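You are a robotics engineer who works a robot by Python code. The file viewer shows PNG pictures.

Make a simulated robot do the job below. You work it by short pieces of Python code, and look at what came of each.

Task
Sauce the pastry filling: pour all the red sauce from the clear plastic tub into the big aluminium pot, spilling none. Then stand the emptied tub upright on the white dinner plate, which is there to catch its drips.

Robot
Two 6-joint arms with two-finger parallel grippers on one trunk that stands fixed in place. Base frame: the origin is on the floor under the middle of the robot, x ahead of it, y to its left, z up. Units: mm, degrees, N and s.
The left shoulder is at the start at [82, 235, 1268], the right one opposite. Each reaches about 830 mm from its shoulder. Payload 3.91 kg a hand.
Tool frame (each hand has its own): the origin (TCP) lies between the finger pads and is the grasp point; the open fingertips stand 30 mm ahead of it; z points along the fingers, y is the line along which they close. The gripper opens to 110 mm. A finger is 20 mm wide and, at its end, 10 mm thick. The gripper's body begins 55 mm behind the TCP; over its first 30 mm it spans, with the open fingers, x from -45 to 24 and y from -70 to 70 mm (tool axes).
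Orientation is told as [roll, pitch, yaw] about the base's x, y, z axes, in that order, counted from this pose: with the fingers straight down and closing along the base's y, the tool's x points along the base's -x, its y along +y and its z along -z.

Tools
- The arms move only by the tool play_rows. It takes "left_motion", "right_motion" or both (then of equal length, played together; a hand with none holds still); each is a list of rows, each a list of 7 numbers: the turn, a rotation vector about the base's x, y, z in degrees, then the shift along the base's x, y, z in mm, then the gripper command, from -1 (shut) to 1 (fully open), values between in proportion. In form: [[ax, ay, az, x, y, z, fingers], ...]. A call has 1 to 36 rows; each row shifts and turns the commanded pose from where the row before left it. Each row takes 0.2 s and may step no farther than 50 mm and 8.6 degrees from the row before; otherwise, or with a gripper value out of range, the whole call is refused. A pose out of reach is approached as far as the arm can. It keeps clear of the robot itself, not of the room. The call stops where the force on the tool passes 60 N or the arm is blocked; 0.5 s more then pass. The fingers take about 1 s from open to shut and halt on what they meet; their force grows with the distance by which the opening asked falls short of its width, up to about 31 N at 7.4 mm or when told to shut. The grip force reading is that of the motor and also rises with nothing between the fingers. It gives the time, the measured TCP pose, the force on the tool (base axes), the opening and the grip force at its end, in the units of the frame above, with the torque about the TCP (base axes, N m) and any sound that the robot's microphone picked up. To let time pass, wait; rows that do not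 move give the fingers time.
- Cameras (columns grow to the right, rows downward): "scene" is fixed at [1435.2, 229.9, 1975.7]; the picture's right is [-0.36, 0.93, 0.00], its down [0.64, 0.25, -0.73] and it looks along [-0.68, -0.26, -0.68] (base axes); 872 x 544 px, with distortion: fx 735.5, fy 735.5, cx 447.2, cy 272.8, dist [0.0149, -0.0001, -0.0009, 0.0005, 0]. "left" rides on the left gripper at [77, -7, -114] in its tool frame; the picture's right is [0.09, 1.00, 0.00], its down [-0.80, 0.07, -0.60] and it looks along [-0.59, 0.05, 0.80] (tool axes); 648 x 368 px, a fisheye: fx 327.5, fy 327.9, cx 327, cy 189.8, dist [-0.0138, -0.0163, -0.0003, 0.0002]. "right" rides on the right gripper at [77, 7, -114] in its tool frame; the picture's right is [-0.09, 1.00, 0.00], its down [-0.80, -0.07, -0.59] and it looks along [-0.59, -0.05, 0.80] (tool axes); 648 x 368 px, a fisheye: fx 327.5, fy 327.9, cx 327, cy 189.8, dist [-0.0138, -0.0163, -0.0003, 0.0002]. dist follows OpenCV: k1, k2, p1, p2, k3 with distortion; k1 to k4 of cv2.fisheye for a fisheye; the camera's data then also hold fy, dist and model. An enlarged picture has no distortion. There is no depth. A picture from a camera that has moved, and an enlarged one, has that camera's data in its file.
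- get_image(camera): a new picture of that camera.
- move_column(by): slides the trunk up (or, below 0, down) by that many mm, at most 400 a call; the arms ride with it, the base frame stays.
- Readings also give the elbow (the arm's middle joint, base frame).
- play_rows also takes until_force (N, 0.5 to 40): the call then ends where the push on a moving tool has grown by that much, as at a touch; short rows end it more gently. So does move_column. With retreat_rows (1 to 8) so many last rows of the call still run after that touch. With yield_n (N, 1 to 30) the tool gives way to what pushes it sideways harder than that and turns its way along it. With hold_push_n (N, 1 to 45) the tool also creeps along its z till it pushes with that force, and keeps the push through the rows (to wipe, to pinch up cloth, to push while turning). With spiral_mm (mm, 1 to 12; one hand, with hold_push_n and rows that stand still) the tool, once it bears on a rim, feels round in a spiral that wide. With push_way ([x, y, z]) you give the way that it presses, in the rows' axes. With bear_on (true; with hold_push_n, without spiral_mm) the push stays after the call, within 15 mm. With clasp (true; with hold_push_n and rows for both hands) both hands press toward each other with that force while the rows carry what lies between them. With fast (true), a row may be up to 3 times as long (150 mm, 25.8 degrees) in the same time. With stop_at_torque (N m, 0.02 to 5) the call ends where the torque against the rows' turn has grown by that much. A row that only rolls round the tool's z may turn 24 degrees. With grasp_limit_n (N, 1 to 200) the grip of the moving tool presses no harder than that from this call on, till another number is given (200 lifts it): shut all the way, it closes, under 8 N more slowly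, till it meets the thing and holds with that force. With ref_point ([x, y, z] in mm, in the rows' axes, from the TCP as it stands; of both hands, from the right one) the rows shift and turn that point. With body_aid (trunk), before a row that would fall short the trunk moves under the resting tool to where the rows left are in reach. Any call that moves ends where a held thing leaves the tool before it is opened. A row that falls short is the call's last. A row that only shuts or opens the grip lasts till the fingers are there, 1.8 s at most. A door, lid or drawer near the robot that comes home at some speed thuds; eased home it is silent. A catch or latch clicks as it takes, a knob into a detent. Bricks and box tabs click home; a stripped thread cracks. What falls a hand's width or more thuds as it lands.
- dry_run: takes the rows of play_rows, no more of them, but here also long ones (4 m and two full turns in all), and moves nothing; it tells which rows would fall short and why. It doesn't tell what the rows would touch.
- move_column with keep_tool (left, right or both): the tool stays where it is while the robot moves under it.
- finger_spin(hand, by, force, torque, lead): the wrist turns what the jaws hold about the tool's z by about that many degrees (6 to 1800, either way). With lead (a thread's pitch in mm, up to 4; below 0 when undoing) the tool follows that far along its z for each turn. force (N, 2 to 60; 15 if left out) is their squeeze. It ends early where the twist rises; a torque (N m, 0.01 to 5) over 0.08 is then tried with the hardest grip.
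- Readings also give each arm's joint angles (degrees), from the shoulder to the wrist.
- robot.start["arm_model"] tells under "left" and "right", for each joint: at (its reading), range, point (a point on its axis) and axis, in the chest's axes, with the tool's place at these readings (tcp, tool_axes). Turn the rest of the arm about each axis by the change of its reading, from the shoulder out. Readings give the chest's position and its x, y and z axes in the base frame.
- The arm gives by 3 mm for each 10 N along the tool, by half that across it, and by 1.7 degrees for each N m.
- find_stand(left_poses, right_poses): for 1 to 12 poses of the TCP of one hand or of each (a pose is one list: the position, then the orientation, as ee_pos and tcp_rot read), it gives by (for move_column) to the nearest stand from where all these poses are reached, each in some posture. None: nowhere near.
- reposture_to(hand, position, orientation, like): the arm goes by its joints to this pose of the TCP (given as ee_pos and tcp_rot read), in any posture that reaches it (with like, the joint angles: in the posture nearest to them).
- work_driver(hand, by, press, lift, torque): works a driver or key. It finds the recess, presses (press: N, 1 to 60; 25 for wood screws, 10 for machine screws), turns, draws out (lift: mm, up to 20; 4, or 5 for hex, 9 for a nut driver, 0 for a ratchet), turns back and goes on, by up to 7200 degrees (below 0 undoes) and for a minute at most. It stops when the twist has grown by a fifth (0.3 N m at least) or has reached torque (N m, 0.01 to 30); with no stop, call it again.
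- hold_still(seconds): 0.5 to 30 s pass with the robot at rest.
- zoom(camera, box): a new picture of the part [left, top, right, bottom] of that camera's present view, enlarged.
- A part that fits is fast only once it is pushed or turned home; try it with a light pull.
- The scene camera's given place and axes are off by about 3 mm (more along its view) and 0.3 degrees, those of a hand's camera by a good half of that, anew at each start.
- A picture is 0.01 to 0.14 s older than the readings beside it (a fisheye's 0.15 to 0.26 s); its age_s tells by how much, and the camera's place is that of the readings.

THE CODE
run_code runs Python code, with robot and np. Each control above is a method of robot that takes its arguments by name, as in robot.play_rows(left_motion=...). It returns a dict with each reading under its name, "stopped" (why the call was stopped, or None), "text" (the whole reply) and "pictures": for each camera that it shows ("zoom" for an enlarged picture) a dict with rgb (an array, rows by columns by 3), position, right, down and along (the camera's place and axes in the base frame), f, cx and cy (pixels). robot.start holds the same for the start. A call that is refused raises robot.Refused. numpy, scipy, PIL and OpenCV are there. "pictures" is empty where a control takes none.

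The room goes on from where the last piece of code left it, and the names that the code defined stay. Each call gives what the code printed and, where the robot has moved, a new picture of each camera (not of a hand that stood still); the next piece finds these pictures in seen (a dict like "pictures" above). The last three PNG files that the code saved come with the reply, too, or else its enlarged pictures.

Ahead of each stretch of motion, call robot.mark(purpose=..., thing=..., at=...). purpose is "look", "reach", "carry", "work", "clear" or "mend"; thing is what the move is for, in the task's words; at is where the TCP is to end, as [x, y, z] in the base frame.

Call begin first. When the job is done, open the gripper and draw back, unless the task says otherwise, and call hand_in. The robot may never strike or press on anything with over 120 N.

Request:
begin()

```text
The code runs in /workdir/runs/start0.
time: 0.0
left_ee_pos: [309.3, 318.9, 1244.5]
left_tcp_rot: [-0.1, 0.0, 0.0]
left_wrist_force: [0.4, 1.0, -0.2]
left_wrist_torque: [-0.01, 0.03, -0.01]
left_gripper_width: 110.1
left_grip_force: 0.0
left_joint angles: [8.2, 145.2, 0.0, 133.8, 140.4, -62.3, 28.5]
left_elbow: [67.1, 433.0, 1552.3]
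right_ee_pos: [320.0, -385.8, 1244.5]
right_tcp_rot: [0.0, 0.0, 0.0]
right_wrist_force: [-0.1, 0.5, -0.3]
right_wrist_torque: [0.0, 0.01, 0.01]
right_gripper_width: 110.1
right_grip_force: 0.1
right_joint angles: [26.5, 107.3, 0.0, 128.3, -59.9, 99.1, -136.6]
right_elbow: [98.7, -566.8, 1377.6]
trunk travel left (down, up): [-763.0, 177.0]
chest position: [2.4, -0.8, 1268.0]
chest axes: [[1.0, 0.0002, -0.0021], [-0.0002, 1.0, 0.0006], [0.0021, -0.0006, 1.0]]
at 0 s; pictures: scene, right, left
```

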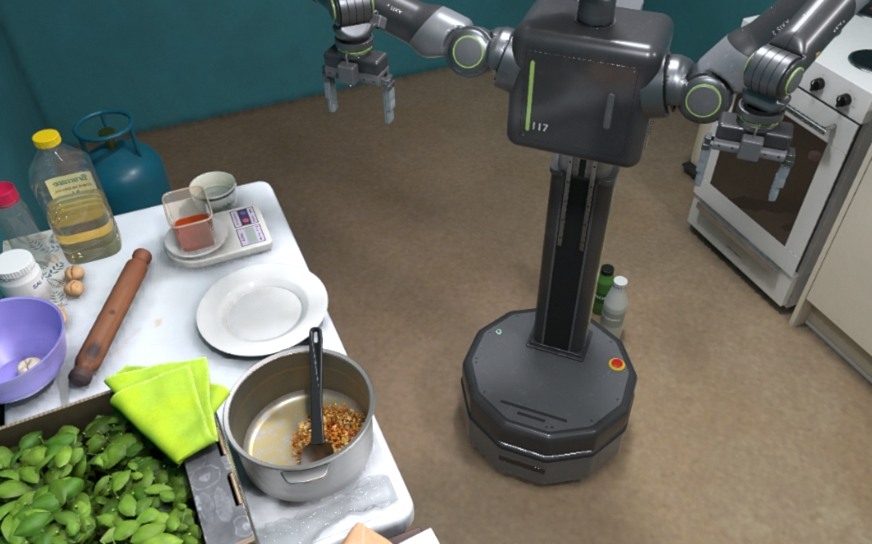

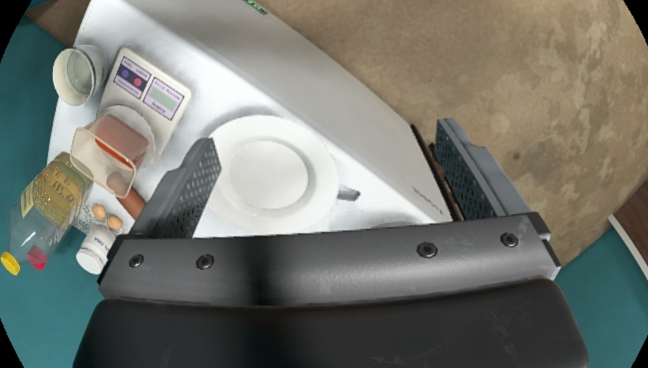

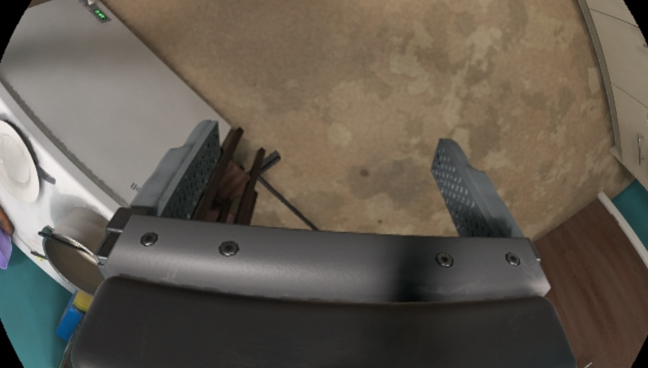

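```python
import json
print({k:v for k,v in robot.start.items() if k not in('pictures','text')})
for k,p in robot.start['pictures'].items():
    print(k,{a:(b if a!='rgb' else b.shape) for a,b in p.items()})
z1=robot.zoom(camera='scene',box=[140,160,290,280])
z2=robot.zoom(camera='scene',box=[180,250,420,520])
z3=robot.zoom(camera='right',box=[40,30,210,220])
for z in (z1,z2,z3):
    print({a:(b if a!='rgb' else b.shape) for a,b in z['pictures']['zoom'].items()})
```

```text
{'stopped': None, 'time': 0.0, 'left_ee_pos': [309.3, 318.9, 1244.5], 'left_tcp_rot': [-0.1, 0.0, 0.0], 'left_wrist_force': [0.4, 1.0, -0.2], 'left_wrist_torque': [-0.01, 0.03, -0.01], 'left_gripper_width': 110.1, 'left_grip_force': 0.0, 'left_joint angles': [8.2, 145.2, 0.0, 133.8, 140.4, -62.3, 28.5], 'left_elbow': [67.1, 433.0, 1552.3], 'right_ee_pos': [320.0, -385.8, 1244.5], 'right_tcp_rot': [0.0, 0.0, 0.0], 'right_wrist_force': [-0.1, 0.5, -0.3], 'right_wrist_torque': [0.0, 0.01, 0.01], 'right_gripper_width': 110.1, 'right_grip_force': 0.1, 'right_joint angles': [26.5, 107.3, 0.0, 128.3, -59.9, 99.1, -136.6], 'right_elbow': [98.7, -566.8, 1377.6], 'trunk travel left (down, up)': [-763.0, 177.0], 'chest position': [2.4, -0.8, 1268.0], 'chest axes': [[1.0, 0.0002, -0.0021], [-0.0002, 1.0, 0.0006], [0.0021, -0.0006, 1.0]], 'arm_model': {'left': {'at': [8.21, 145.16, 0.0, 133.83, 140.43, -62.29, 28.49], 'range': [[-66.0, 170.0], [-23.0, 147.0], [0.0, 0.0], [2.0, 144.0], [-164.0, 164.0], [-115.0, 115.0], [-172.0, 172.0]], 'point': [[77.4, 165.8, 0.2], [79.8, 235.7, 0.4], [69.9, 295.9, 85.8], [66.4, 435.7, 288.0], [151.0, 404.3, 258.8], [304.8, 321.0, 167.6], [305.0, 320.9, 112.6]], 'axis': [[0.0005, -0.9691, -0.2468], [0.9895, -0.0352, 0.1404], [0.0, 0.0, 0.0], [0.1092, 0.8185, -0.5641], [-0.7796,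 0.4226, 0.4622], [-0.477, -0.8789, -0.0011], [-0.0032, 0.0005, 1.0]], 'slides': [False, False, False, False, False, False, False], 'tcp': [305.4, 320.9, -22.4], 'tool_axes': [[-1.0, 0.0001, -0.0032], [0.0001, 1.0, -0.0005], [0.0032, -0.0005, -1.0]]}, 'right': {'at': [26.49, 107.28, 0.0, 128.28, -59.89, 99.1, -136.6], 'range': [[-66.0, 170.0], [-23.0, 147.0], [0.0, 0.0], [2.0, 144.0], [-164.0, 164.0], [-115.0, 115.0], [-172.0, 172.0]], 'point': [[77.4, -164.2, 0.4], [85.1, -233.8, 2.3], [82.6, -334.2, 32.9], [94.7, -566.2, 113.2], [171.9, -516.8, 138.0], [313.2, -382.9, 169.5], [313.4, -383.0, 114.5]], 'axis': [[-0.0005, -0.9688, 0.248], [-0.8941, -0.1106, -0.434], [0.0, 0.0, 0.0], [-0.4472, 0.2716, 0.8522], [0.7165, 0.6791, 0.1596], [-0.6875, 0.7262, -0.0036], [0.0036, -0.0016, -1.0]], 'slides': [False, False, False, False, False, False, False], 'tcp': [313.9, -383.2, -20.5], 'tool_axes': [[-1.0, -0.0005, -0.0036], [-0.0005, 1.0, -0.0016], [0.0036, -0.0016, -1.0]]}}}
scene {'position': array([1435.2,  229.9, 1975.7]), 'right': array([-0.3588,  0.9334,  0.    ]), 'down': array([ 0.6379,  0.2452, -0.7301]), 'along': array([-0.6815, -0.2619, -0.6834]), 'f': 735.5, 'cx': 447.2, 'cy': 272.8, 'fy': 735.5, 'dist': array([ 0.0149, -0.0001, -0.0009,  0.0005,  0.    ]), 'model': 'radial', 'age_s': 0.105, 'rgb': (544, 872, 3)}
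right {'position': array([ 240.7, -378.8, 1359.6]), 'right': array([ 8.740e-02,  9.962e-01, -3.000e-04]), 'down': array([ 0.8015, -0.07  ,  0.5939]), 'along': array([ 0.5916, -0.0522, -0.8045]), 'f': 327.5, 'cx': 327.0, 'cy': 189.8, 'fy': 327.9, 'dist': array([-0.0138, -0.0163, -0.0003,  0.0002]), 'model': 'fisheye', 'age_s': 0.233, 'rgb': (368, 648, 3)}
left {'position': array([ 233.3,  311.9, 1358.5]), 'right': array([-8.840e-02,  9.961e-01,  5.000e-04]), 'down': array([0.8018, 0.0708, 0.5933]), 'along': array([ 0.5909,  0.0529, -0.805 ]), 'f': 327.5, 'cx': 327.0, 'cy': 189.8, 'fy': 327.9, 'dist': array([-0.0138, -0.0163, -0.0003,  0.0002]), 'model': 'fisheye', 'age_s': 0.243, 'rgb': (368, 648, 3)}
{'position': array([1435.2,  229.9, 1975.7]), 'right': array([-0.3588,  0.9334,  0.    ]), 'down': array([ 0.6379,  0.2452, -0.7301]), 'along': array([-0.6815, -0.2619, -0.6834]), 'f': 3343.7, 'cx': 1489.8, 'cy': 511.8, 'age_s': 0.105, 'rgb': (545, 872, 3)}
{'position': array([1435.2,  229.9, 1975.7]), 'right': array([-0.3588,  0.9334,  0.    ]), 'down': array([ 0.6379,  0.2452, -0.7301]), 'along': array([-0.6815, -0.2619, -0.6834]), 'f': 1485.7, 'cx': 732.8, 'cy': 45.9, 'age_s': 0.105, 'rgb': (545, 872, 3)}
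{'position': array([ 240.7, -378.8, 1359.6]), 'right': array([ 8.740e-02,  9.962e-01, -3.000e-04]), 'down': array([ 0.8015, -0.07  ,  0.5939]), 'along': array([ 0.5916, -0.0522, -0.8045]), 'f': 585.8, 'cx': 867.7, 'cy': 526.5, 'age_s': 0.233, 'rgb': (648, 648, 3)}
at 0 s; pictures: 002_zoom.png, 003_zoom.png, 004_zoom.png
```

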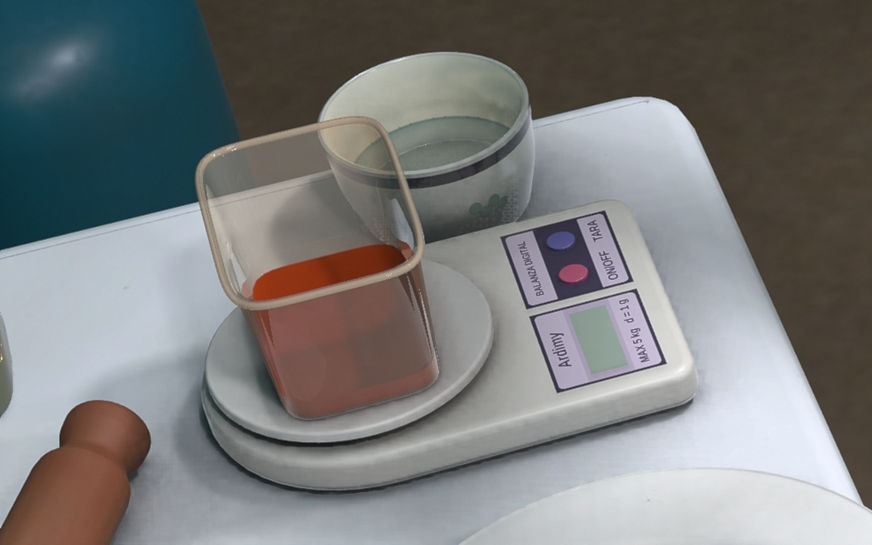

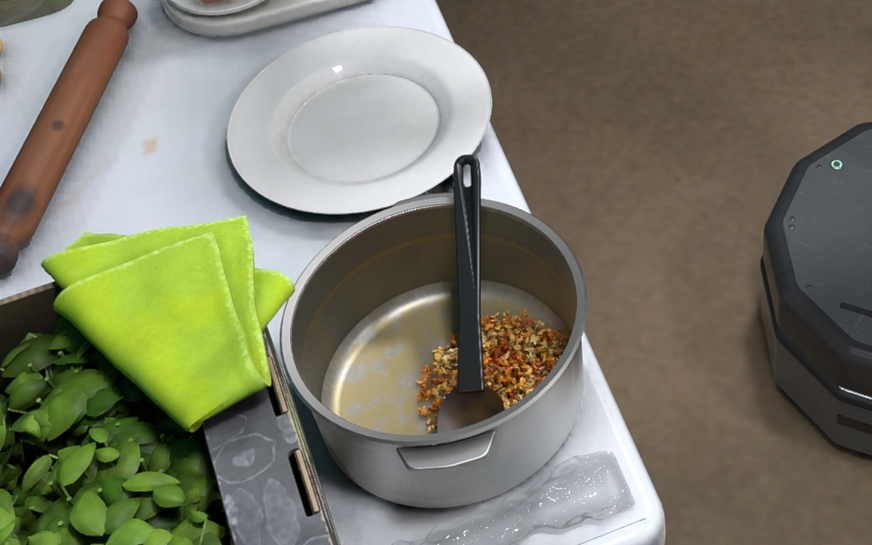

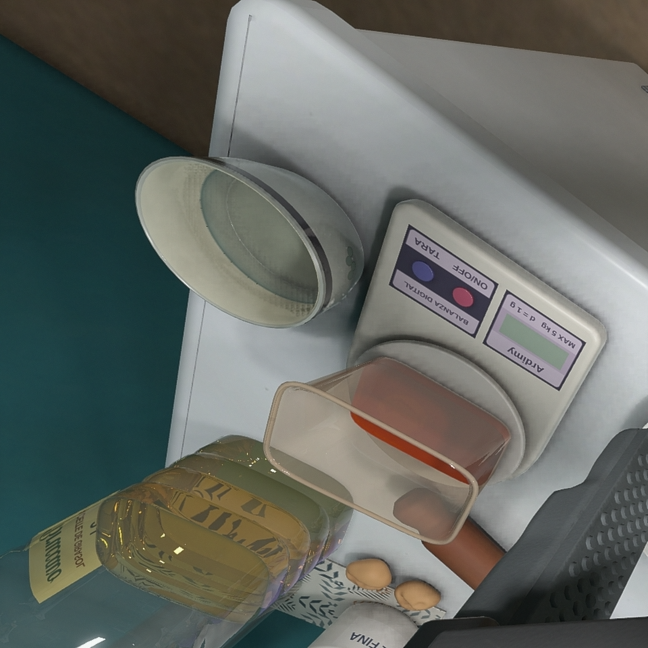

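```python
import cv2
from PIL import Image, ImageDraw
from scipy.spatial.transform import Rotation as Rot
from scipy.optimize import least_squares
np.set_printoptions(precision=2,suppress=True)
def axes(c): return np.array([c['right'],c['down'],c['along']],float)
def Kmat(c): return np.array([[c['f'],0,c['cx']],[0,c.get('fy',c['f']),c['cy']],[0,0,1]],float)
def ray(c,uv):
    p=np.array(uv,float).reshape(1,1,2)
    m=c.get('model')
    if m=='fisheye': n=cv2.fisheye.undistortPoints(p,Kmat(c),np.array(c['dist'],float)).ravel()
    elif m=='radial': n=cv2.undistortPoints(p,Kmat(c),np.array(c['dist'],float)).ravel()
    else: n=np.array([(uv[0]-c['cx'])/c['f'],(uv[1]-c['cy'])/c.get('fy',c['f'])])
    d=np.array([n[0],n[1],1])@axes(c)
    return np.array(c['position'],float),d/np.linalg.norm(d)
def proj(c,P):
    P=np.atleast_2d(np.array(P,float)); q=(P-c['position'])@axes(c).T
    m=c.get('model')
    if m=='fisheye':
        r=np.hypot(q[:,0],q[:,1]); th=np.arctan2(r,q[:,2]); k=c['dist']
        td=th*(1+k[0]*th**2+k[1]*th**4+k[2]*th**6+k[3]*th**8)
        s=td/np.maximum(r,1e-9)
        return np.c_[c['cx']+c['f']*q[:,0]*s,c['cy']+c['fy']*q[:,1]*s]
    if m=='radial':
        return cv2.projectPoints(q.reshape(-1,1,3),np.zeros(3),np.zeros(3),Kmat(c),np.array(c['dist'],float))[0].reshape(-1,2)
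    return np.c_[c['cx']+c['f']*q[:,0]/q[:,2],c['cy']+c.get('fy',c['f'])*q[:,1]/q[:,2]]
def tri(*obs):
    A=np.zeros((3,3));b=np.zeros(3);rs=[]
    for c,uv in obs:
        o,d=ray(c,uv);M=np.eye(3)-np.outer(d,d);A+=M;b+=M@o;rs.append((o,M))
    P=np.linalg.solve(A,b)
    return P,[round(float(np.linalg.norm(M@(P-o))),1) for o,M in rs]
def onz(c,uv,z):
    o,d=ray(c,uv);return o+d*(z-o[2])/d[2]
Z1,Z2,Z3=[z['pictures']['zoom'] for z in (z1,z2,z3)]
S0=robot.start['pictures']['scene'];R0=robot.start['pictures']['right'];L0=robot.start['pictures']['left']
print('blue btn',tri((Z1,(560,241)),(Z3,(423,271))))
print('red btn',tri((Z1,(573,273)),(Z3,(463,297))))
z4=robot.zoom(camera='right',box=[190,100,380,250])
z5=robot.zoom(camera='left',box=[0,170,140,310])
z6=robot.zoom(camera='right',box=[60,100,170,210])
Z4,Z5,Z6=[z['pictures']['zoom'] for z in (z4,z5,z6)]
```

```text
blue btn (array([ 319.58, -726.7 ,  877.98]), [3.6, 3.6])
red btn (array([ 340.68, -705.35,  878.38]), [3.6, 3.6])
at 0 s; pictures: 005_zoom.png, 006_zoom.png, 007_zoom.png
```

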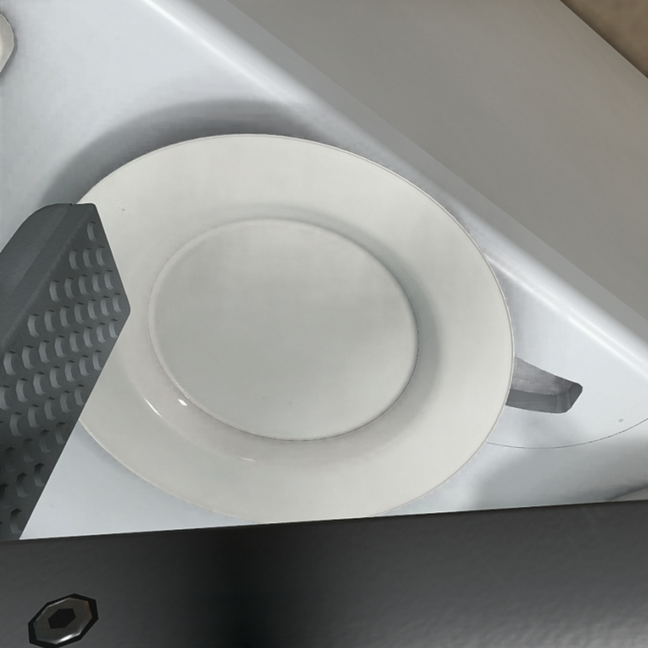

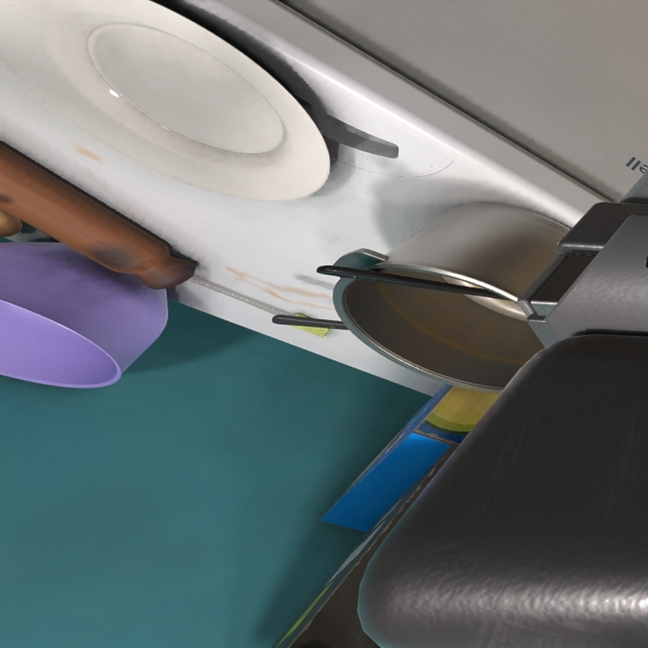

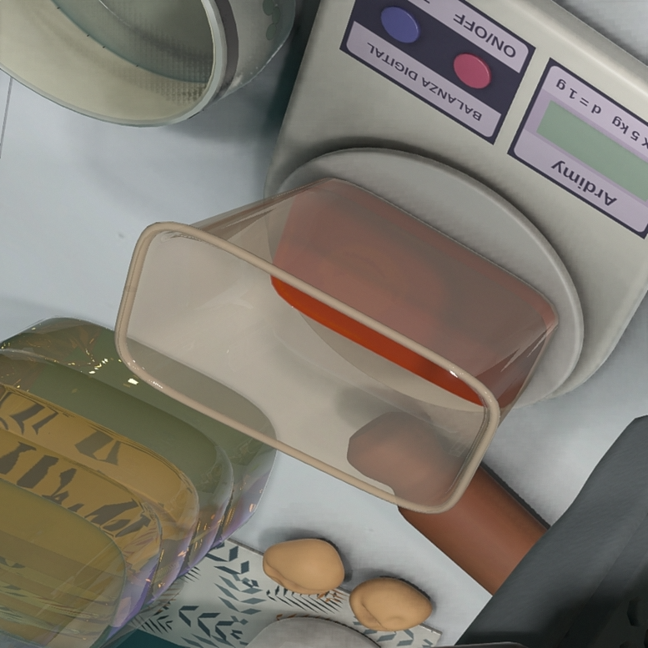

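```python
def rrect(cx,cy,z,a,b,r,ang,n=30):
    pts=[]
    for (sx,sy,t0) in ((1,1,0),(-1,1,90),(-1,-1,180),(1,-1,270)):
        t=np.radians(t0+np.linspace(0,90,n))
        pts.append(np.c_[sx*(a-r)+r*np.cos(t),sy*(b-r)+r*np.sin(t)])
    p=np.vstack(pts+[pts[0][:1]])
    c,s=np.cos(np.radians(ang)),np.sin(np.radians(ang))
    return np.c_[cx+c*p[:,0]-s*p[:,1],cy+s*p[:,0]+c*p[:,1],np.full(len(p),z)]
def circ(cx,cy,z,r,n=200):
    t=np.linspace(0,2*np.pi,n);return np.c_[cx+r*np.cos(t),cy+r*np.sin(t),np.full(n,z)]
def dpoly(poly,pts):
    a=poly[:-1];d=poly[1:]-a;out=[]
    for p in np.array(pts,float):
        t=np.clip(((p-a)*d).sum(1)/np.maximum((d*d).sum(1),1e-9),0,1)
        e=a+t[:,None]*d-p; n=np.linalg.norm(e,axis=1);i=n.argmin()
        out.append(n[i]*np.sign(d[i,0]*e[i,1]-d[i,1]*e[i,0]))
    return np.array(out)
rim1=[(199,172),(208,156),(250,143),(300,130),(345,120),(372,121),(388,140),(402,180),(415,220),(421,248),(412,265),(370,279),(320,292),(270,304),(245,304),(228,288),(215,245),(204,200)]
rim6=[(165,227),(200,236),(280,273),(360,318),(440,360),(480,388),(493,415),(480,455),(460,492),(435,508),(400,502),(320,464),(240,425),(170,390),(130,365),(120,335),(130,285),(143,243)]
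def f(p):
    P=rrect(*p)
    return np.r_[dpoly(proj(Z1,P),rim1)*0.5,dpoly(proj(Z6,P),rim6)*0.5]
r=least_squares(f,[440,-750,990,55,42,15,65]);print(r.x,np.abs(r.fun).max());rimfit=r.x
pl2=[(227,140),(240,97),(280,57),(330,35),(385,27),(440,37),(478,65),(492,100),(483,138),(420,196),(340,214),(280,205),(240,175)]
pl4=[(100,180),(160,147),(240,134),(320,143),(400,177),(465,232),(505,300),(514,360),(500,420),(455,475),(400,505),(200,508),(130,472),(90,435)]
pl5=[(331,165),(320,187),(280,199),(220,194),(150,168),(80,128),(20,82),(310,112),(260,68),(200,28)]
def f(p):
    P=circ(*p);return np.r_[dpoly(proj(Z2,P),pl2),dpoly(proj(Z4,P),pl4)*0.5,dpoly(proj(Z5,P),pl5)*0.5]
r=least_squares(f,[500,-450,870,120]);print('plate',r.x,np.abs(r.fun).max());platefit=r.x
pi2=[(289,135),(305,100),(345,78),(385,74),(420,85),(439,115),(425,152),(385,176),(340,182),(305,168)]
pi4=[(149,310),(170,255),(220,225),(270,219),(340,236),(395,280),(418,340),(400,398),(350,432),(295,440),(220,420),(168,372)]
def f(p):
    P=circ(*p);return np.r_[dpoly(proj(Z2,P),pi2),dpoly(proj(Z4,P),pi4)*0.5]
r=least_squares(f,[500,-450,870,70]);print('plate in',r.x,np.abs(r.fun).max());platein=r.x
po2=[(281,335),(295,280),(340,232),(400,203),(445,194),(500,203),(555,232),(584,280),(585,325),(560,378),(510,422),(450,443),(400,447),(345,430),(300,392)]
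po5=[(333,300),(345,328),(380,355),(430,377),(480,388),(340,280),(400,264),(450,271),(500,288)]
def f(p):
    P=circ(*p);return np.r_[dpoly(proj(Z2,P),po2),dpoly(proj(Z5,P),po5)*0.5]
r=least_squares(f,[600,-200,980,120]);print('pot',r.x,r.fun);potfit=r.x
print('spoon tip',tri((Z2,(467,157)),(Z5,(318,270))),tri((Z2,(467,157)),(Z5,(273,319))))
```

```text
[ 437.83 -772.71  973.72   67.95   45.05   20.75   45.31] 5.3091715032837765
plate [ 572.24 -517.08  874.5   134.37] 3.378158723131406
plate in [ 571.1  -517.26  856.75   78.14] 4.339288903520761
pot [ 823.36 -269.68  971.29  126.5 ] [ 1.19 -1.75 -1.56 -1.35 -2.41  1.47  1.53  1.64  0.87 -0.49 -2.49 -1.5
 -2.07  1.63  3.24  0.27 -1.29 -0.86  0.03  1.34  0.74  0.02 -0.34 -0.51]
spoon tip (array([ 679.81, -315.09,  998.65]), [1.4, 1.4]) (array([ 698.24, -306.29, 1038.93]), [15.1, 15.1])
at 0 s; pictures: none, as the robot has not moved
```

```python
z7=robot.zoom(camera='scene',box=[0,110,260,300])
z8=robot.zoom(camera='scene',box=[290,0,450,130])
z9=robot.zoom(camera='scene',box=[660,30,860,210])
Z7,Z8,Z9=[z['pictures']['zoom'] for z in (z7,z8,z9)]
b1=[(319,122),(335,92),(380,64),(440,52),(490,59),(522,82),(531,108),(518,135),(480,158),(430,172),(380,173),(340,160)]
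b3=[(136,190),(150,163),(185,156),(230,170),(280,207),(315,255),(324,295),(310,320),(280,327),(235,317),(185,283),(148,235)]
def f(p):
    P=circ(*p);return np.r_[dpoly(proj(Z1,P),b1)*.5,dpoly(proj(Z3,P),b3)]
r=least_squares(f,[330,-850,930,60]);print('bowl',r.x,np.abs(r.fun).max());bowlfit=r.x
s1=[(205,375),(215,340),(235,412),(280,436),(330,442),(390,430),(450,398),(485,358),(492,322),(475,285),(440,264)]
s6=[(280,190),(310,162),(370,148),(430,158),(500,197),(555,258),(580,320),(578,365),(555,393)]
def f(p):
    P=circ(*p);return np.r_[dpoly(proj(Z1,P),s1)*.5,dpoly(proj(Z6,P),s6)*.5]
r=least_squares(f,[430,-770,890,60]);print('scale pan',r.x,np.abs(r.fun).max());panfit=r.x
AM=robot.start['arm_model']['right']
CH0=np.array(robot.start['chest position']);CA=np.array(robot.start['chest axes'])
def fk(q,dz=0,full=False):
    R=np.eye(3);t=np.zeros(3);pts=[]
    for i in range(7):
        p=np.array(AM['point'][i]);a=np.array(AM['axis'][i])
        pts.append(R@p+t)
        if np.linalg.norm(a)<.5: continue
        Ri=Rot.from_rotvec(a/np.linalg.norm(a)*np.radians(q[i]-AM['at'][i])).as_matrix()
        t=t+R@(p-Ri@p);R=R@Ri
    P=R@np.array(AM['tcp'])+t;T=R@np.array(AM['tool_axes']).T
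    o=CH0+[0,0,dz]
    if full: return CA.T@P+o,CA.T@T,np.array(pts)@CA+o
    return CA.T@P+o,CA.T@T
q0=np.array(robot.start['right_joint angles'])
print(fk(q0,full=True))
```

```text
bowl [ 288.12 -825.37  914.96   55.15] 7.545058639102061
scale pan [ 437.28 -772.54  884.15   70.04] 5.266810340226018
(array([ 316.28, -383.94, 1246.66]), array([[-1., -0.,  0.],
       [-0.,  1., -0.],
       [-0., -0., -1.]]), array([[  79.83, -164.98, 1268.14],
       [  87.55, -234.58, 1269.98],
       [  85.12, -334.99, 1300.56],
       [  97.39, -567.02, 1380.77],
       [ 174.62, -517.59, 1405.42],
       [ 315.94, -383.64, 1436.66],
       [ 316.03, -383.74, 1381.66]]))
at 0 s; pictures: 008_zoom.png, 009_zoom.png, 010_zoom.png
```

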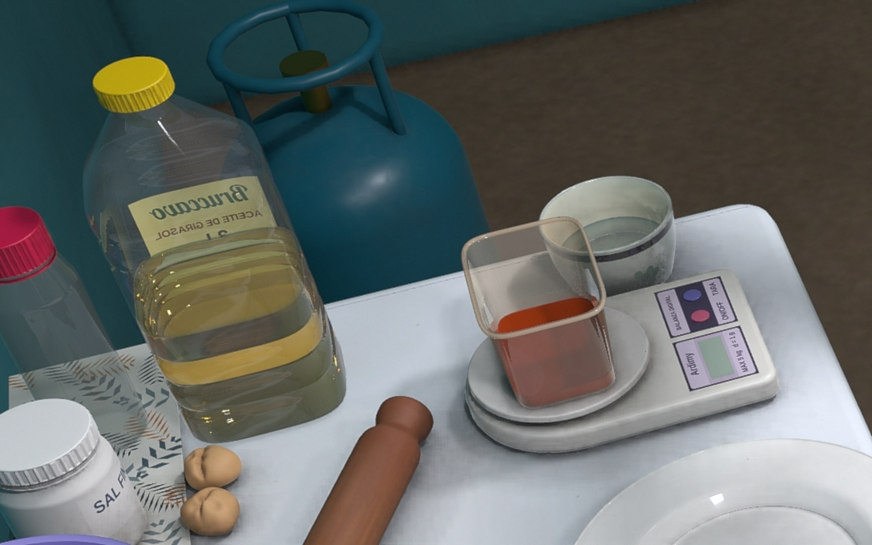

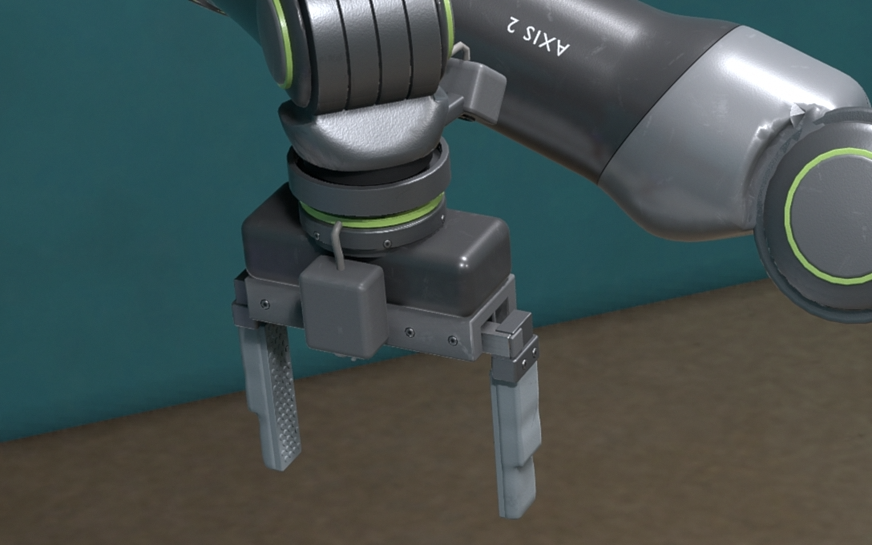

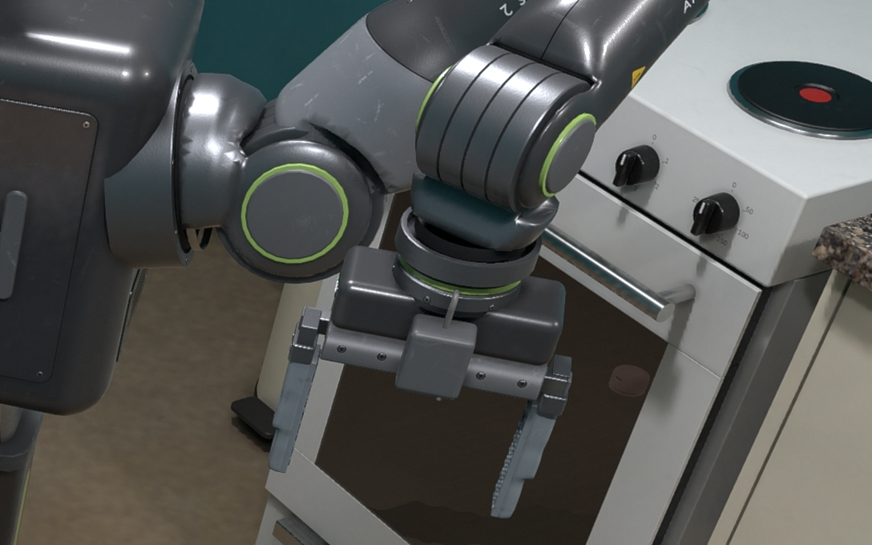

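```python
print(proj(Z8,[[320,-385.8-60,1214.5],[320,-385.8+60,1214.5]]),proj(Z9,[[309.3,318.9-60,1214.5],[309.3,318.9+60,1214.5]]))
print('oil cap',tri((S0,(46,137)),(R0,(8,263))))
RG=np.array(AM['range']);idx=[0,1,3,4,5,6]
def ik(P,T,qi,dz=0):
    def f(x):
        q=np.zeros(7);q[idx]=x;p,R=fk(q,dz)
        return np.r_[(p-P),200*Rot.from_matrix(R@T.T).as_rotvec()]
    x0=np.clip(np.array(qi)[idx],RG[idx,0]+1e-3,RG[idx,1]-1e-3)
    r=least_squares(f,x0,bounds=(RG[idx,0],RG[idx,1]),max_nfev=40,xtol=1e-5,ftol=1e-5)
    q=np.zeros(7);q[idx]=r.x
    return q,np.linalg.norm(r.fun)
def Rz(a): return Rot.from_euler('z',a,degrees=True).as_matrix()
def Rv(ax,a): return Rot.from_rotvec(np.array(ax,float)/np.linalg.norm(ax)*np.radians(a)).as_matrix()
def Tgrasp(az,e,camtop):
    e=np.radians(e);z=np.array([np.cos(e),0,-np.sin(e)]);y=np.array([0,-1. if camtop else 1.,0]);x=np.cross(y,z)
    return Rz(az)@np.c_[x,y,z]
rng=np.random.default_rng(0)
def allik(P,T,dz=0,n=20):
    out=[]
    for k in range(n):
        q,e=ik(P,T,rng.uniform(RG[:,0],RG[:,1]),dz)
        if e<1 and not any(np.abs(q-o).max()<2 for o in out): out.append(q)
    return out
import time;t=time.time()
for dz in (0,-100,-200):
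  for ct in (0,1):
    print(dz,ct,allik(np.array([428,-783,945]),Tgrasp(45,35,ct),dz,12))
print(time.time()-t)
```

```text
[[270.48 462.23]
 [503.07 511.11]] [[271.78 462.86]
 [490.98 508.65]]
oil cap (array([  517.37, -1007.62,  1143.24]), [2.6, 2.6])
0 0 []
0 1 []
-100 0 []
-100 1 []
-200 0 []
-200 1 []
2.112679958343506
at 0 s; pictures: none, as the robot has not moved
```

```python
def corr(c,d):
    R=Rot.from_rotvec(np.radians(d[:3])).as_matrix();o=dict(c)
    for k in('right','down','along'):o[k]=R@c[k]
    o['position']=c['position']+d[3:6];return o
def ba(x):
    ds,dr,dl=x[0:6],x[6:12],x[12:18];y=x[18:]
    z1,z2,z8,z9=[corr(c,ds) for c in(Z1,Z2,Z8,Z9)];z3,z4,z6=[corr(c,dr) for c in(Z3,Z4,Z6)];z5=corr(Z5,dl)
    res=[ds/[.2,.2,.2,3,3,3],dr/[.12,.12,.12,1.7,1.7,1.7],dl/[.12,.12,.12,1.7,1.7,1.7]]
    P=rrect(*y[0:7]);res+=[dpoly(proj(z1,P),rim1)/2,dpoly(proj(z6,P),rim6)/2]
    P=circ(*y[7:11]);res+=[dpoly(proj(z2,P),pl2)/2,dpoly(proj(z4,P),pl4)/2,dpoly(proj(z5,P),pl5)/2]
    P=circ(*y[11:15]);res+=[dpoly(proj(z2,P),pi2)/2,dpoly(proj(z4,P),pi4)/2]
    P=circ(*y[15:19]);res+=[dpoly(proj(z2,P),po2)/2,dpoly(proj(z5,P),po5)/2]
    P=circ(*y[19:23]);res+=[dpoly(proj(z1,P),b1)/2,dpoly(proj(z3,P),b3)/2]
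    P=circ(*y[23:27]);res+=[dpoly(proj(z1,P),s1)/2,dpoly(proj(z6,P),s6)/2]
    res+=[(proj(z8,[[320,-385.8-60,1214.5],[320,-385.8+60,1214.5]])-[[280,464],[512,512]]).ravel()/4,(proj(z9,[[309.3,318.9-60,1214.5],[309.3,318.9+60,1214.5]])-[[280,466],[502,512]]).ravel()/4]
    return np.concatenate(res)
r=least_squares(ba,np.r_[np.zeros(18),rimfit,platefit,platein,potfit,bowlfit,panfit])
x=r.x;DS,DR,DL=x[:6],x[6:12],x[12:18];y=x[18:]
print(DS,DR,DL,np.sqrt((r.fun**2).mean()))
rimfit,platefit,platein,potfit,bowlfit,panfit=y[:7],y[7:11],y[11:15],y[15:19],y[19:23],y[23:27]
for n,v in zip('rim plate platein pot bowl pan'.split(),(rimfit,platefit,platein,potfit,bowlfit,panfit)):print(n,v)
print('spoon tip',tri((corr(Z2,DS),(467,157)),(corr(Z5,DL),(318,270))),'spoon neck',onz(corr(Z2,DS),(471,392),880))
def overlay(c,polys,name,col=(0,255,0)):
    im=Image.fromarray(c['rgb']).copy();d=ImageDraw.Draw(im)
    for P in polys: d.line([tuple(p) for p in proj(c,P)],fill=col,width=1)
    im.save(name)
bo1=[(287,408),(305,418),(350,409),(400,396),(428,387),(438,372)]
bo6=[(330,179),(360,186),(430,221),(500,262),(545,295),(557,320)]
def f(p):
    P=rrect(rimfit[0],rimfit[1],p[0],p[1],p[2],15,rimfit[6]);return np.r_[dpoly(proj(corr(Z1,DS),P),bo1),dpoly(proj(corr(Z6,DR),P),bo6)]
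r=least_squares(f,[886,55,35]);print('bottom',r.x,r.fun);bot=r.x
su1=[(262,276),(300,264),(350,251),(385,244)];su6=[(285,298),(340,333),(400,366),(460,398)]
def sect(z):
    t=(z-bot[0])/(rimfit[2]-bot[0]);return rrect(rimfit[0],rimfit[1],z,bot[1]+t*(rimfit[3]-1-bot[1]),bot[2]+t*(rimfit[4]-1-bot[2]),16,rimfit[6])
for c,pp in((corr(Z1,DS),su1),(corr(Z6,DR),su6)):
    r=least_squares(lambda p:dpoly(proj(c,sect(p[0])),pp),[920]);print('level',r.x,r.fun)
polys=[rrect(*rimfit),sect(bot[0]),sect(r.x[0])]
overlay(corr(Z1,DS),polys,'o1.png');overlay(corr(Z6,DR),polys,'o2.png')
```

```text
[-0.05  0.02  0.18 -0.03 -0.71  0.27] [ 0.04 -0.04 -0.    1.    1.56 -1.4 ] [-0.    0.   -0.1  -1.17 -0.39  0.17] 0.6663681067502047
rim [ 440.09 -774.88  971.49   67.45   45.49   20.81   45.17]
plate [ 573.22 -518.9   874.89  134.87]
platein [ 572.27 -517.95  857.74   78.19]
pot [ 823.23 -274.25  969.9   126.75]
bowl [ 289.87 -825.68  913.43   55.08]
pan [ 440.11 -774.18  884.65   70.66]
spoon tip (array([ 679.69, -319.95,  997.25]), [1.0, 1.0]) spoon neck [ 832.82 -248.14  880.  ]
bottom [887.85  54.06  38.02] [ 1.8   1.36  1.04  0.8   0.47  2.57 -1.42  1.37 -3.43 -3.13  0.78 -1.88]
level [900.41] [ 0.02  0.46  0.02 -0.52]
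level [900.2] [ 1.92  0.14 -1.1  -1.44]
at 0 s; pictures: o1.png, o2.png
```

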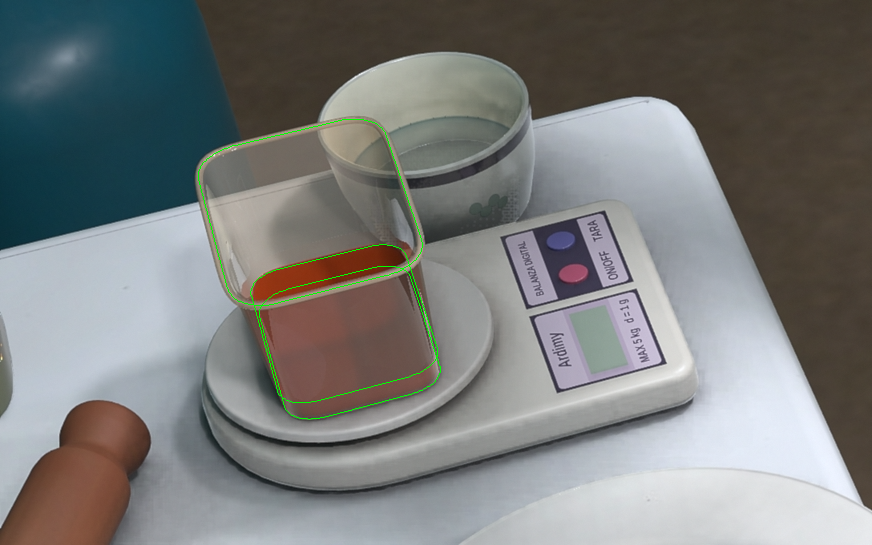

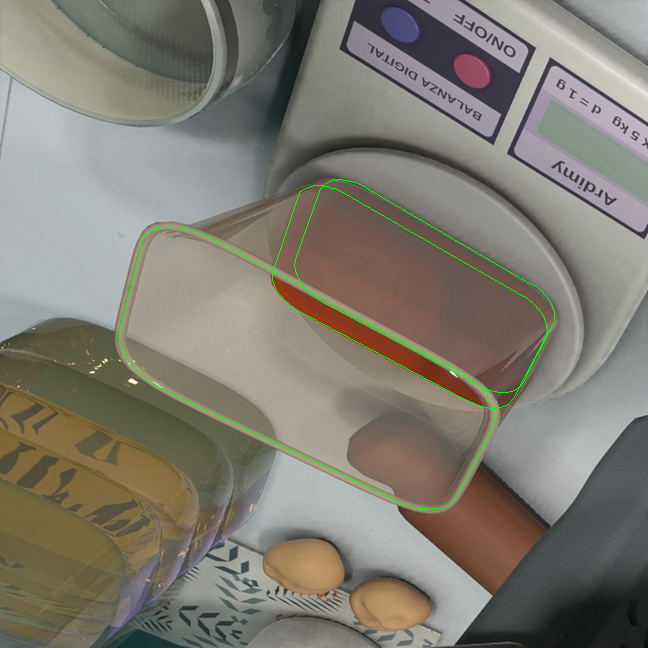

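```python
TC=np.array([440.1,-774.8,885.]);TAZ=45.2-180
U=Rz(TAZ)@[1,0,0];V=Rz(TAZ)@[0,1,0]
for e in (15,25,35,50):
  for dl in (0,3):
    P=TC-20*U+[0,0,58]
    zw=P[2]+190*np.sin(np.radians(e))
    for ddz in (0,50):
        dz=round(zw-1268+ddz)
        for ct in (0,1):
            print(e,dl,dz,ct,[list(np.round(q).astype(int)) for q in allik(P,Tgrasp(TAZ+dl,e,ct),dz,16)].__repr__().replace('np.int64',''). replace('(','').replace(')',''))
```

```text
15 0 -276 0 [[61, 53, 0, 29, 132, 106, -99], [61, 53, 0, 29, -48, -106, 80]]
15 0 -276 1 [[61, 53, 0, 29, -48, -106, -99], [61, 53, 0, 29, 132, 106, 81]]
15 0 -226 0 [[58, 51, 0, 26, -46, -104, 86], [58, 51, 0, 26, 134, 104, -94]]
15 0 -226 1 [[58, 51, 0, 26, 134, 104, 86], [58, 51, 0, 26, -46, -104, -94]]
15 3 -276 0 [[57, 54, 0, 36, -46, -107, 77], [57, 54, 0, 36, 134, 107, -103]]
15 3 -276 1 [[57, 54, 0, 36, 134, 107, 77]]
15 3 -226 0 [[53, 52, 0, 34, -43, -105, 83], [53, 52, 0, 34, 137, 105, -97]]
15 3 -226 1 [[53, 52, 0, 34, 137, 105, 83], [53, 52, 0, 34, -43, -105, -97]]
25 0 -245 0 [[60, 54, 0, 30, -37, -107, 83], [60, 54, 0, 30, 143, 107, -97]]
25 0 -245 1 [[60, 54, 0, 30, -37, -107, -97], [60, 54, 0, 30, 143, 107, 83]]
25 0 -195 0 [[57, 52, 0, 27, -34, -104, 88]]
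25 0 -195 1 [[57, 52, 0, 27, 146, 104, 88], [57, 52, 0, 27, -34, -104, -92]]
25 3 -245 0 [[56, 55, 0, 37, -34, -108, 80], [56, 55, 0, 37, 146, 108, -100]]
25 3 -245 1 [[56, 55, 0, 37, -34, -108, -100], [56, 55, 0, 37, 146, 108, 80]]
25 3 -195 0 [[52, 53, 0, 35, 148, 106, -94], [52, 53, 0, 35, -32, -106, 86]]
25 3 -195 1 [[52, 53, 0, 35, -32, -106, -94], [52, 53, 0, 35, 148, 106, 86]]
35 0 -216 0 [[58, 56, 0, 31, -25, -108, 85], [58, 56, 0, 31, 155, 107, -95]]
35 0 -216 1 [[58, 56, 0, 31, 155, 107, 85], [58, 56, 0, 31, -25, -107, -95]]
35 0 -166 0 [[55, 54, 0, 28, 157, 104, -90], [55, 54, 0, 28, -23, -104, 90]]
35 0 -166 1 [[55, 54, 0, 28, -23, -104, -90], [55, 54, 0, 28, 157, 104, 90]]
35 3 -216 0 [[55, 56, 0, 37, 158, 109, -97], [55, 56, 0, 37, -22, -109, 83]]
35 3 -216 1 [[55, 56, 0, 37, 158, 109, 83], [55, 56, 0, 37, -22, -109, -97]]
35 3 -166 0 [[51, 54, 0, 35, -20, -105, 88], [51, 54, 0, 35, 160, 105, -92]]
35 3 -166 1 [[51, 54, 0, 35, -20, -105, -92], [51, 54, 0, 35, 160, 105, 88]]
50 0 -179 0 [[56, 59, 0, 31, -6, -107, 89]]
50 0 -179 1 [[56, 59, 0, 31, -6, -107, -91]]
50 0 -129 0 [[52, 57, 0, 29, -5, -102, 92]]
50 0 -129 1 [[52, 57, 0, 29, -5, -102, -88]]
50 3 -179 0 [[53, 59, 0, 36, -4, -107, 87]]
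50 3 -179 1 [[53, 59, 0, 36, -4, -107, -93]]
50 3 -129 0 [[49, 57, 0, 34, -2, -103, 90]]
50 3 -129 1 [[49, 57, 0, 34, -2, -103, -90]]
at 0 s; pictures: none, as the robot has not moved
```

```python
def fmt(q): return str([int(round(v)) for v in q])
def margin(q): return min(np.min(q[idx]-RG[idx,0]),np.min(RG[idx,1]-q[idx]))
GP=np.array([-22.,0,58])   # TCP in tub frame
def lip_t(phi):
    s=np.sign(phi);p=np.radians(phi);return np.array([67.5-21+22*np.cos(p),s*(45.5-21)+22*np.sin(p),87])
def pourpose(lip,uaz,phi,th,e,ct):
    Rt=Rz(uaz)@Rv([-np.sin(np.radians(phi)),np.cos(np.radians(phi)),0],th)
    o=np.array(lip)-Rt@lip_t(phi)
    return o+Rt@GP,Rt@Tgrasp(0,e,ct),o,Rt
def track(poses,q,dz):
    qs=[];w=0
    for P,T in poses:
        q,er=ik(P,T,q,dz);qs.append(q);w=max(w,er)
    return np.array(qs),w
e=22
t=time.time()
for ct,qg in ((1,[60,54,0,30,-37,-107,-97]),(0,[60,54,0,30,-37,-107,83]),(1,[60,54,0,30,143,107,83]),(0,[60,54,0,30,143,107,-97])):
  for uaz,phi,lip in ((-45,-50,[830,-300,1010]),(-30,-55,[830,-300,1010]),(-15,-60,[830,-300,1010]),(45,50,[830,-320,1010]),(25,55,[830,-320,1010]),(-20,60,[830,-320,1010])):
    dz=-190
    poses=[]
    P0=TC+Rz(TAZ)@GP+[0,0,100];P1=pourpose(np.array(lip)+[0,0,80],uaz,phi,0,e,ct)[0]
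    for s in np.linspace(0,1,12): poses.append((P0+(P1-P0)*s,Tgrasp(TAZ+(uaz-TAZ)*s,e,ct)))
    qs,w=track(poses,np.array(qg,float),dz)
    poses=[pourpose(np.array(lip)+[0,0,80*max(0,1-th/70)],uaz,phi,th,e,ct)[:2] for th in range(0,131,10)]
    q2,w2=track(poses,qs[-1],dz)
    print(ct,qg[4],uaz,phi,'err',round(w),round(w2),fmt(qs[-1]),fmt(q2[7]),fmt(q2[-1]),'marg',round(min(map(margin,np.r_[qs,q2]))),'step',round(np.abs(np.diff(np.r_[qs,q2],axis=0)).max()))
print(time.time()-t)
```

```text
1 -37 -45 -50 err 6 0 [75, 1, 0, 49, -46, -81, -128] [74, 20, 0, 59, 20, -86, -95] [63, 38, 0, 53, 81, -62, -81] marg 0 step 19
1 -37 -30 -55 err 5 0 [65, 4, 0, 72, -32, -79, -146] [69, 24, 0, 66, 32, -84, -105] [66, 38, 0, 44, 91, -66, -96] marg 0 step 22
1 -37 -15 -60 err 3 0 [59, 10, 0, 84, -12, -78, -159] [65, 29, 0, 68, 47, -81, -116] [72, 38, 0, 28, 99, -72, -112] marg 0 step 24
1 -37 45 50 err 147 277 [51, 41, 0, 79, 52, -61, -172] [51, 35, 0, 94, 21, -81, -172] [97, 24, 0, 2, -164, 43, -133] marg 0 step 185
1 -37 25 55 err 78 209 [50, 40, 0, 82, 44, -63, -172] [89, 14, 0, 2, -58, -48, -172] [80, 8, 0, 2, -114, -53, -172] marg 0 step 81
1 -37 -20 60 err 0 196 [54, 22, 0, 89, -5, -81, -157] [96, 9, 0, 2, -44, -84, -172] [85, 2, 0, 2, -85, -81, -172] marg 0 step 34
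0 -37 -45 -50 err 6 0 [75, 1, 0, 49, -46, -81, 52] [74, 20, 0, 59, 20, -86, 85] [63, 38, 0, 53, 81, -62, 99] marg 0 step 19
0 -37 -30 -55 err 5 0 [65, 4, 0, 72, -32, -79, 34] [69, 24, 0, 66, 32, -84, 75] [66, 38, 0, 44, 91, -66, 84] marg 0 step 22
0 -37 -15 -60 err 3 0 [59, 10, 0, 84, -12, -78, 21] [65, 29, 0, 68, 47, -81, 64] [72, 38, 0, 28, 99, -72, 68] marg 0 step 24
0 -37 45 50 err 9 9 [83, 42, 0, 7, 81, -74, -76] [74, 31, 0, 52, 20, -82, -79] [66, 9, 0, 68, -39, -73, -104] marg 5 step 43
0 -37 25 55 err 0 0 [58, 42, 0, 61, 66, -63, -29] [69, 26, 0, 65, 3, -87, -61] [70, 6, 0, 56, -54, -76, -89] marg 4 step 25
0 -37 -20 60 err 0 62 [54, 22, 0, 89, -5, -81, 23] [78, 11, 0, 48, -38, -99, -26] [91, 3, 0, 7, -69, -87, -52] marg 1 step 26
1 143 -45 -50 err 6 183 [75, 1, 0, 49, 134, 81, 52] [72, 8, 0, 64, 164, 86, 92] [49, 19, 0, 71, 164, 16, 172] marg 0 step 30
1 143 -30 -55 err 5 198 [65, 4, 0, 72, 148, 79, 34] [66, 8, 0, 74, 164, 85, 85] [49, 21, 0, 63, 164, -4, 172] marg 0 step 62
1 143 -15 -60 err 8 206 [59, 9, 0, 84, 164, 78, 22] [61, 7, 0, 81, 164, 82, 79] [74, 31, 0, 2, 135, -66, 172] marg 0 step 129
1 143 45 50 err 153 9 [83, 42, 0, 7, 81, -74, 104] [74, 31, 0, 52, 20, -82, 101] [66, 9, 0, 68, -39, -73, 76] marg 0 step 103
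1 143 25 55 err 169 169 [48, 21, 0, 78, 164, 43, 23] [70, 20, 0, 63, 164, 87, -57] [70, 6, 0, 56, 126, 76, -89] marg 0 step 25
1 143 -20 60 err 24 62 [54, 18, 0, 88, 164, 80, 25] [78, 11, 0, 48, 142, 99, -26] [91, 3, 0, 7, 111, 87, -52] marg 0 step 26
0 143 -45 -50 err 6 183 [75, 1, 0, 49, 134, 81, -128] [72, 8, 0, 64, 164, 86, -88] [63, 38, 0, 53, 81, -62, 99] marg 0 step 126
0 143 -30 -55 err 5 195 [65, 4, 0, 72, 148, 79, -146] [66, 8, 0, 74, 164, 85, -95] [66, 38, 0, 44, 91, -66, 84] marg 0 step 131
0 143 -15 -60 err 8 206 [59, 9, 0, 84, 164, 78, -158] [61, 7, 0, 81, 164, 82, -101] [72, 38, 0, 28, 99, -72, 68] marg 0 step 133
0 143 45 50 err 153 9 [83, 42, 0, 7, 81, -74, -76] [74, 31, 0, 52, 20, -82, -79] [66, 9, 0, 68, -39, -73, -104] marg 0 step 103
0 143 25 55 err 169 188 [48, 21, 0, 78, 164, 43, -157] [89, 14, 0, 2, 122, 48, -172] [80, 8, 0, 2, 66, 53, -172] marg 0 step 67
0 143 -20 60 err 24 196 [54, 18, 0, 88, 164, 80, -155] [96, 9, 0, 2, 136, 84, -172] [85, 2, 0, 2, 95, 81, -172] marg 0 step 34
6.475615501403809
at 0 s; pictures: none, as the robot has not moved
```

```python
E=22;DZ=-200
TG=Tgrasp(TAZ,E,1);PG=TC+Rz(TAZ)@GP
PP=PG-30*U+[0,0,85]
qg,er=ik(PG,TG,[60,54,0,30,-37,-107,-97],DZ);print(fmt(qg),er)
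qp,er=ik(PP,TG,qg,DZ);print(fmt(qp),er,PP)
A=fk(q0)[0];B=fk(qp)[0]
for s in np.linspace(0,1,11):
    P,T,pts=fk(q0+(qp-q0)*s,0,True)
    d=(B-A)/np.linalg.norm(B-A);t=np.clip((P-A)@d,0,np.linalg.norm(B-A))
    print(round(s,1),P,T[:,2],'off',round(np.linalg.norm(P-A-t*d)),'elbow',pts[3],'wrist',pts[5])
T0=np.diag([-1.,1,-1])
def rpy(T): return Rot.from_matrix(T@T0.T).as_euler('xyz',degrees=True)
def Tof(r): return Rot.from_euler('xyz',r,degrees=True).as_matrix()@T0
print(rpy(TG))
rv=np.degrees(Rot.from_matrix(TG@T0.T).as_rotvec());print(rv,np.linalg.norm(rv))
d=robot.dry_run(right_motion=[list(rv)+list(PP+[0,0,-DZ]-np.array(robot.start['right_ee_pos']))+[1]]);print(d['text'])
poses=[(PP,TG),(PG,TG)]+[pourpose(np.array([830,-300,1010])+[0,0,80*max(0,1-th/70)],-30,-55,th,E,1)[:2] for th in (0,70,130)]+[(np.array([572,-518,857])+Rz(-45)@GP,Tgrasp(-45,E,1))]
print(robot.find_stand(right_poses=[list(map(float,np.r_[P,rpy(T)])) for P,T in poses])['text'])
for az in (-30,-45,-60,-75,-90,-105):
    T=Tgrasp(az,E,1);P=np.array([572,-518,857])+Rz(az)@GP
    q,er=ik(P,T,[50,30,0,80,-30,-90,-130],DZ);pts=fk(q,DZ,True)[2];print(az,fmt(q),round(er),pts[3],pts[5])
```

```text
[57, 51, 0, 26, -38, -104, -92] 7.0776231578790756e-12
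[67, 51, 0, 26, -45, -108, -99] 1.929628094400391e-12 [ 476.74 -737.9  1028.  ]
0.0 [ 316.28 -383.94 1246.66] [ 0. -0. -1.] off 0 elbow [  97.39 -567.02 1380.77] wrist [ 315.94 -383.64 1436.66]
0.1 [ 407.44 -351.11 1297.76] [ 0.36  0.39 -0.85] off 109 elbow [ 114.   -574.08 1353.52] wrist [ 339.7  -424.53 1459.39]
0.2 [ 485.07 -354.22 1386.77] [ 0.65  0.6  -0.46] off 218 elbow [ 134.5  -577.26 1328.03] wrist [ 361.1  -468.63 1474.19]
0.3 [ 537.56 -404.15 1485.73] [0.82 0.57 0.03] off 311 elbow [ 158.38 -576.44 1304.94] wrist [ 382.14 -513.27 1479.44]
0.4 [ 561.98 -496.09 1563.04] [0.83 0.31 0.47] off 371 elbow [ 185.03 -571.53 1284.79] wrist [ 404.7  -555.48 1474.53]
0.5 [ 563.08 -610.87 1594.33] [ 0.7  -0.1   0.71] off 385 elbow [ 213.74 -562.52 1268.05] wrist [ 430.19 -592.2  1459.83]
0.6 [ 549.49 -721.13 1570.26] [ 0.47 -0.53  0.7 ] off 350 elbow [ 243.74 -549.45 1255.05] wrist [ 459.38 -620.56 1436.59]
0.7 [ 529.6  -800.18 1498.61] [ 0.2  -0.85  0.48] off 283 elbow [ 274.25 -532.42 1246.01] wrist [ 492.24 -638.16 1406.66]
0.8 [ 509.07 -830.16 1400.47] [-0.1  -0.98  0.15] off 198 elbow [ 304.42 -511.57 1241.02] wrist [ 527.93 -643.21 1372.27]
0.9 [ 490.8  -806.59 1302.46] [-0.39 -0.9  -0.17] off 102 elbow [ 333.43 -487.15 1240.04] wrist [ 564.85 -634.8  1335.73]
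1.0 [ 476.74 -737.9  1228.  ] [-0.65 -0.66 -0.37] off 0 elbow [ 360.49 -459.42 1242.92] wrist [ 600.87 -612.91 1299.2 ]
[ 0.  68.  45.2]
[-26.75  64.27  39.66] 80.11909910318288
right hand would fall short: row 1 (row 1: joint 6 at its end (1 is at the shoulder); short by 311.0 mm and 64.0 degrees; another posture of the arm reaches the last pose; with body_aid the robot looks for a place from which the rows are in reach)
by: None
-30 [11, 55, 0, 116, 8, -71, -127] 0 [ 150.8  -521.11  877.7 ] [ 400.39 -418.92  986.19]
-45 [18, 43, 0, 114, -8, -87, -129] 0 [ 201.26 -466.62  833.06] [ 431.88 -377.88  986.19]
-60 [25, 33, 0, 108, -25, -96, -130] 0 [ 247.92 -413.62  814.83] [ 472.92 -346.39  986.19]
-75 [32, 26, 0, 99, -40, -103, -127] 0 [ 288.07 -374.65  818.62] [ 520.72 -326.59  986.19]
-90 [39, 23, 0, 86, -50, -110, -120] 0 [ 323.92 -351.26  837.94] [ 572.   -319.84  986.19]
-105 [46, 23, 0, 71, -55, -115, -110] 6 [ 355.87 -338.48  867.37] [ 622.67 -326.25  982.18]
at 0 s; pictures: scene
```

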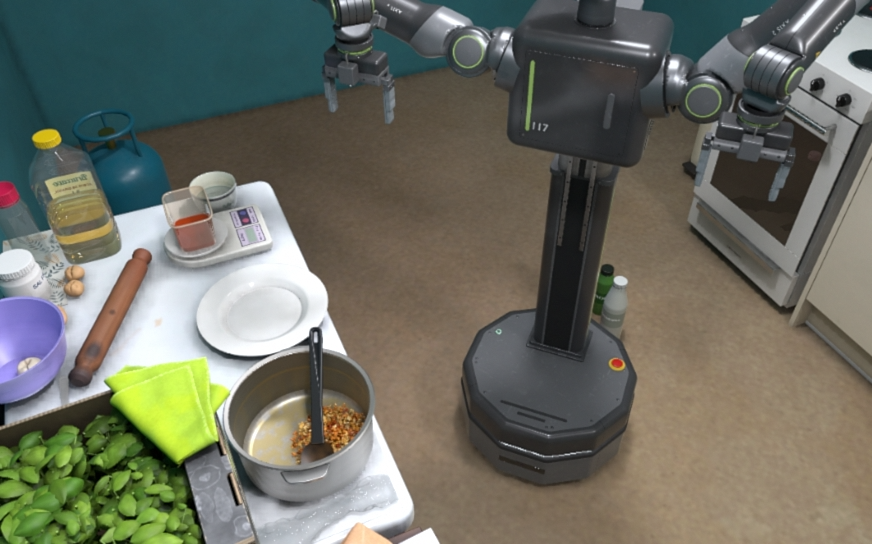

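```python
def fs(poses): 
    r=robot.find_stand(right_poses=[list(map(float,np.r_[P,rpy(T)])) for P,T in poses]);return r['text']
for P,T in poses: print(P,rpy(T),fs([(P,T)]))
print(fs(poses[:2]),fs(poses[2:5]),fs(poses[2:]))
```

```text
[ 476.74 -737.9  1028.  ] [ 0.  68.  45.2] by: None
[ 455.6  -759.19  943.  ] [ 0.  68.  45.2] by: None
[ 781.01 -222.62 1061.  ] [  0.  68. 150.] by: -100.0
[ 783.3  -248.8  1076.53] [-50.8    6.62 112.99] by: 0.0
[ 790.72 -333.63 1090.97] [-75.13 -49.52 123.21] by: None
[ 556.44 -502.44  915.  ] [  0.  68. 135.] by: 0.0
by: None by: None by: None
at 0 s; pictures: scene
```

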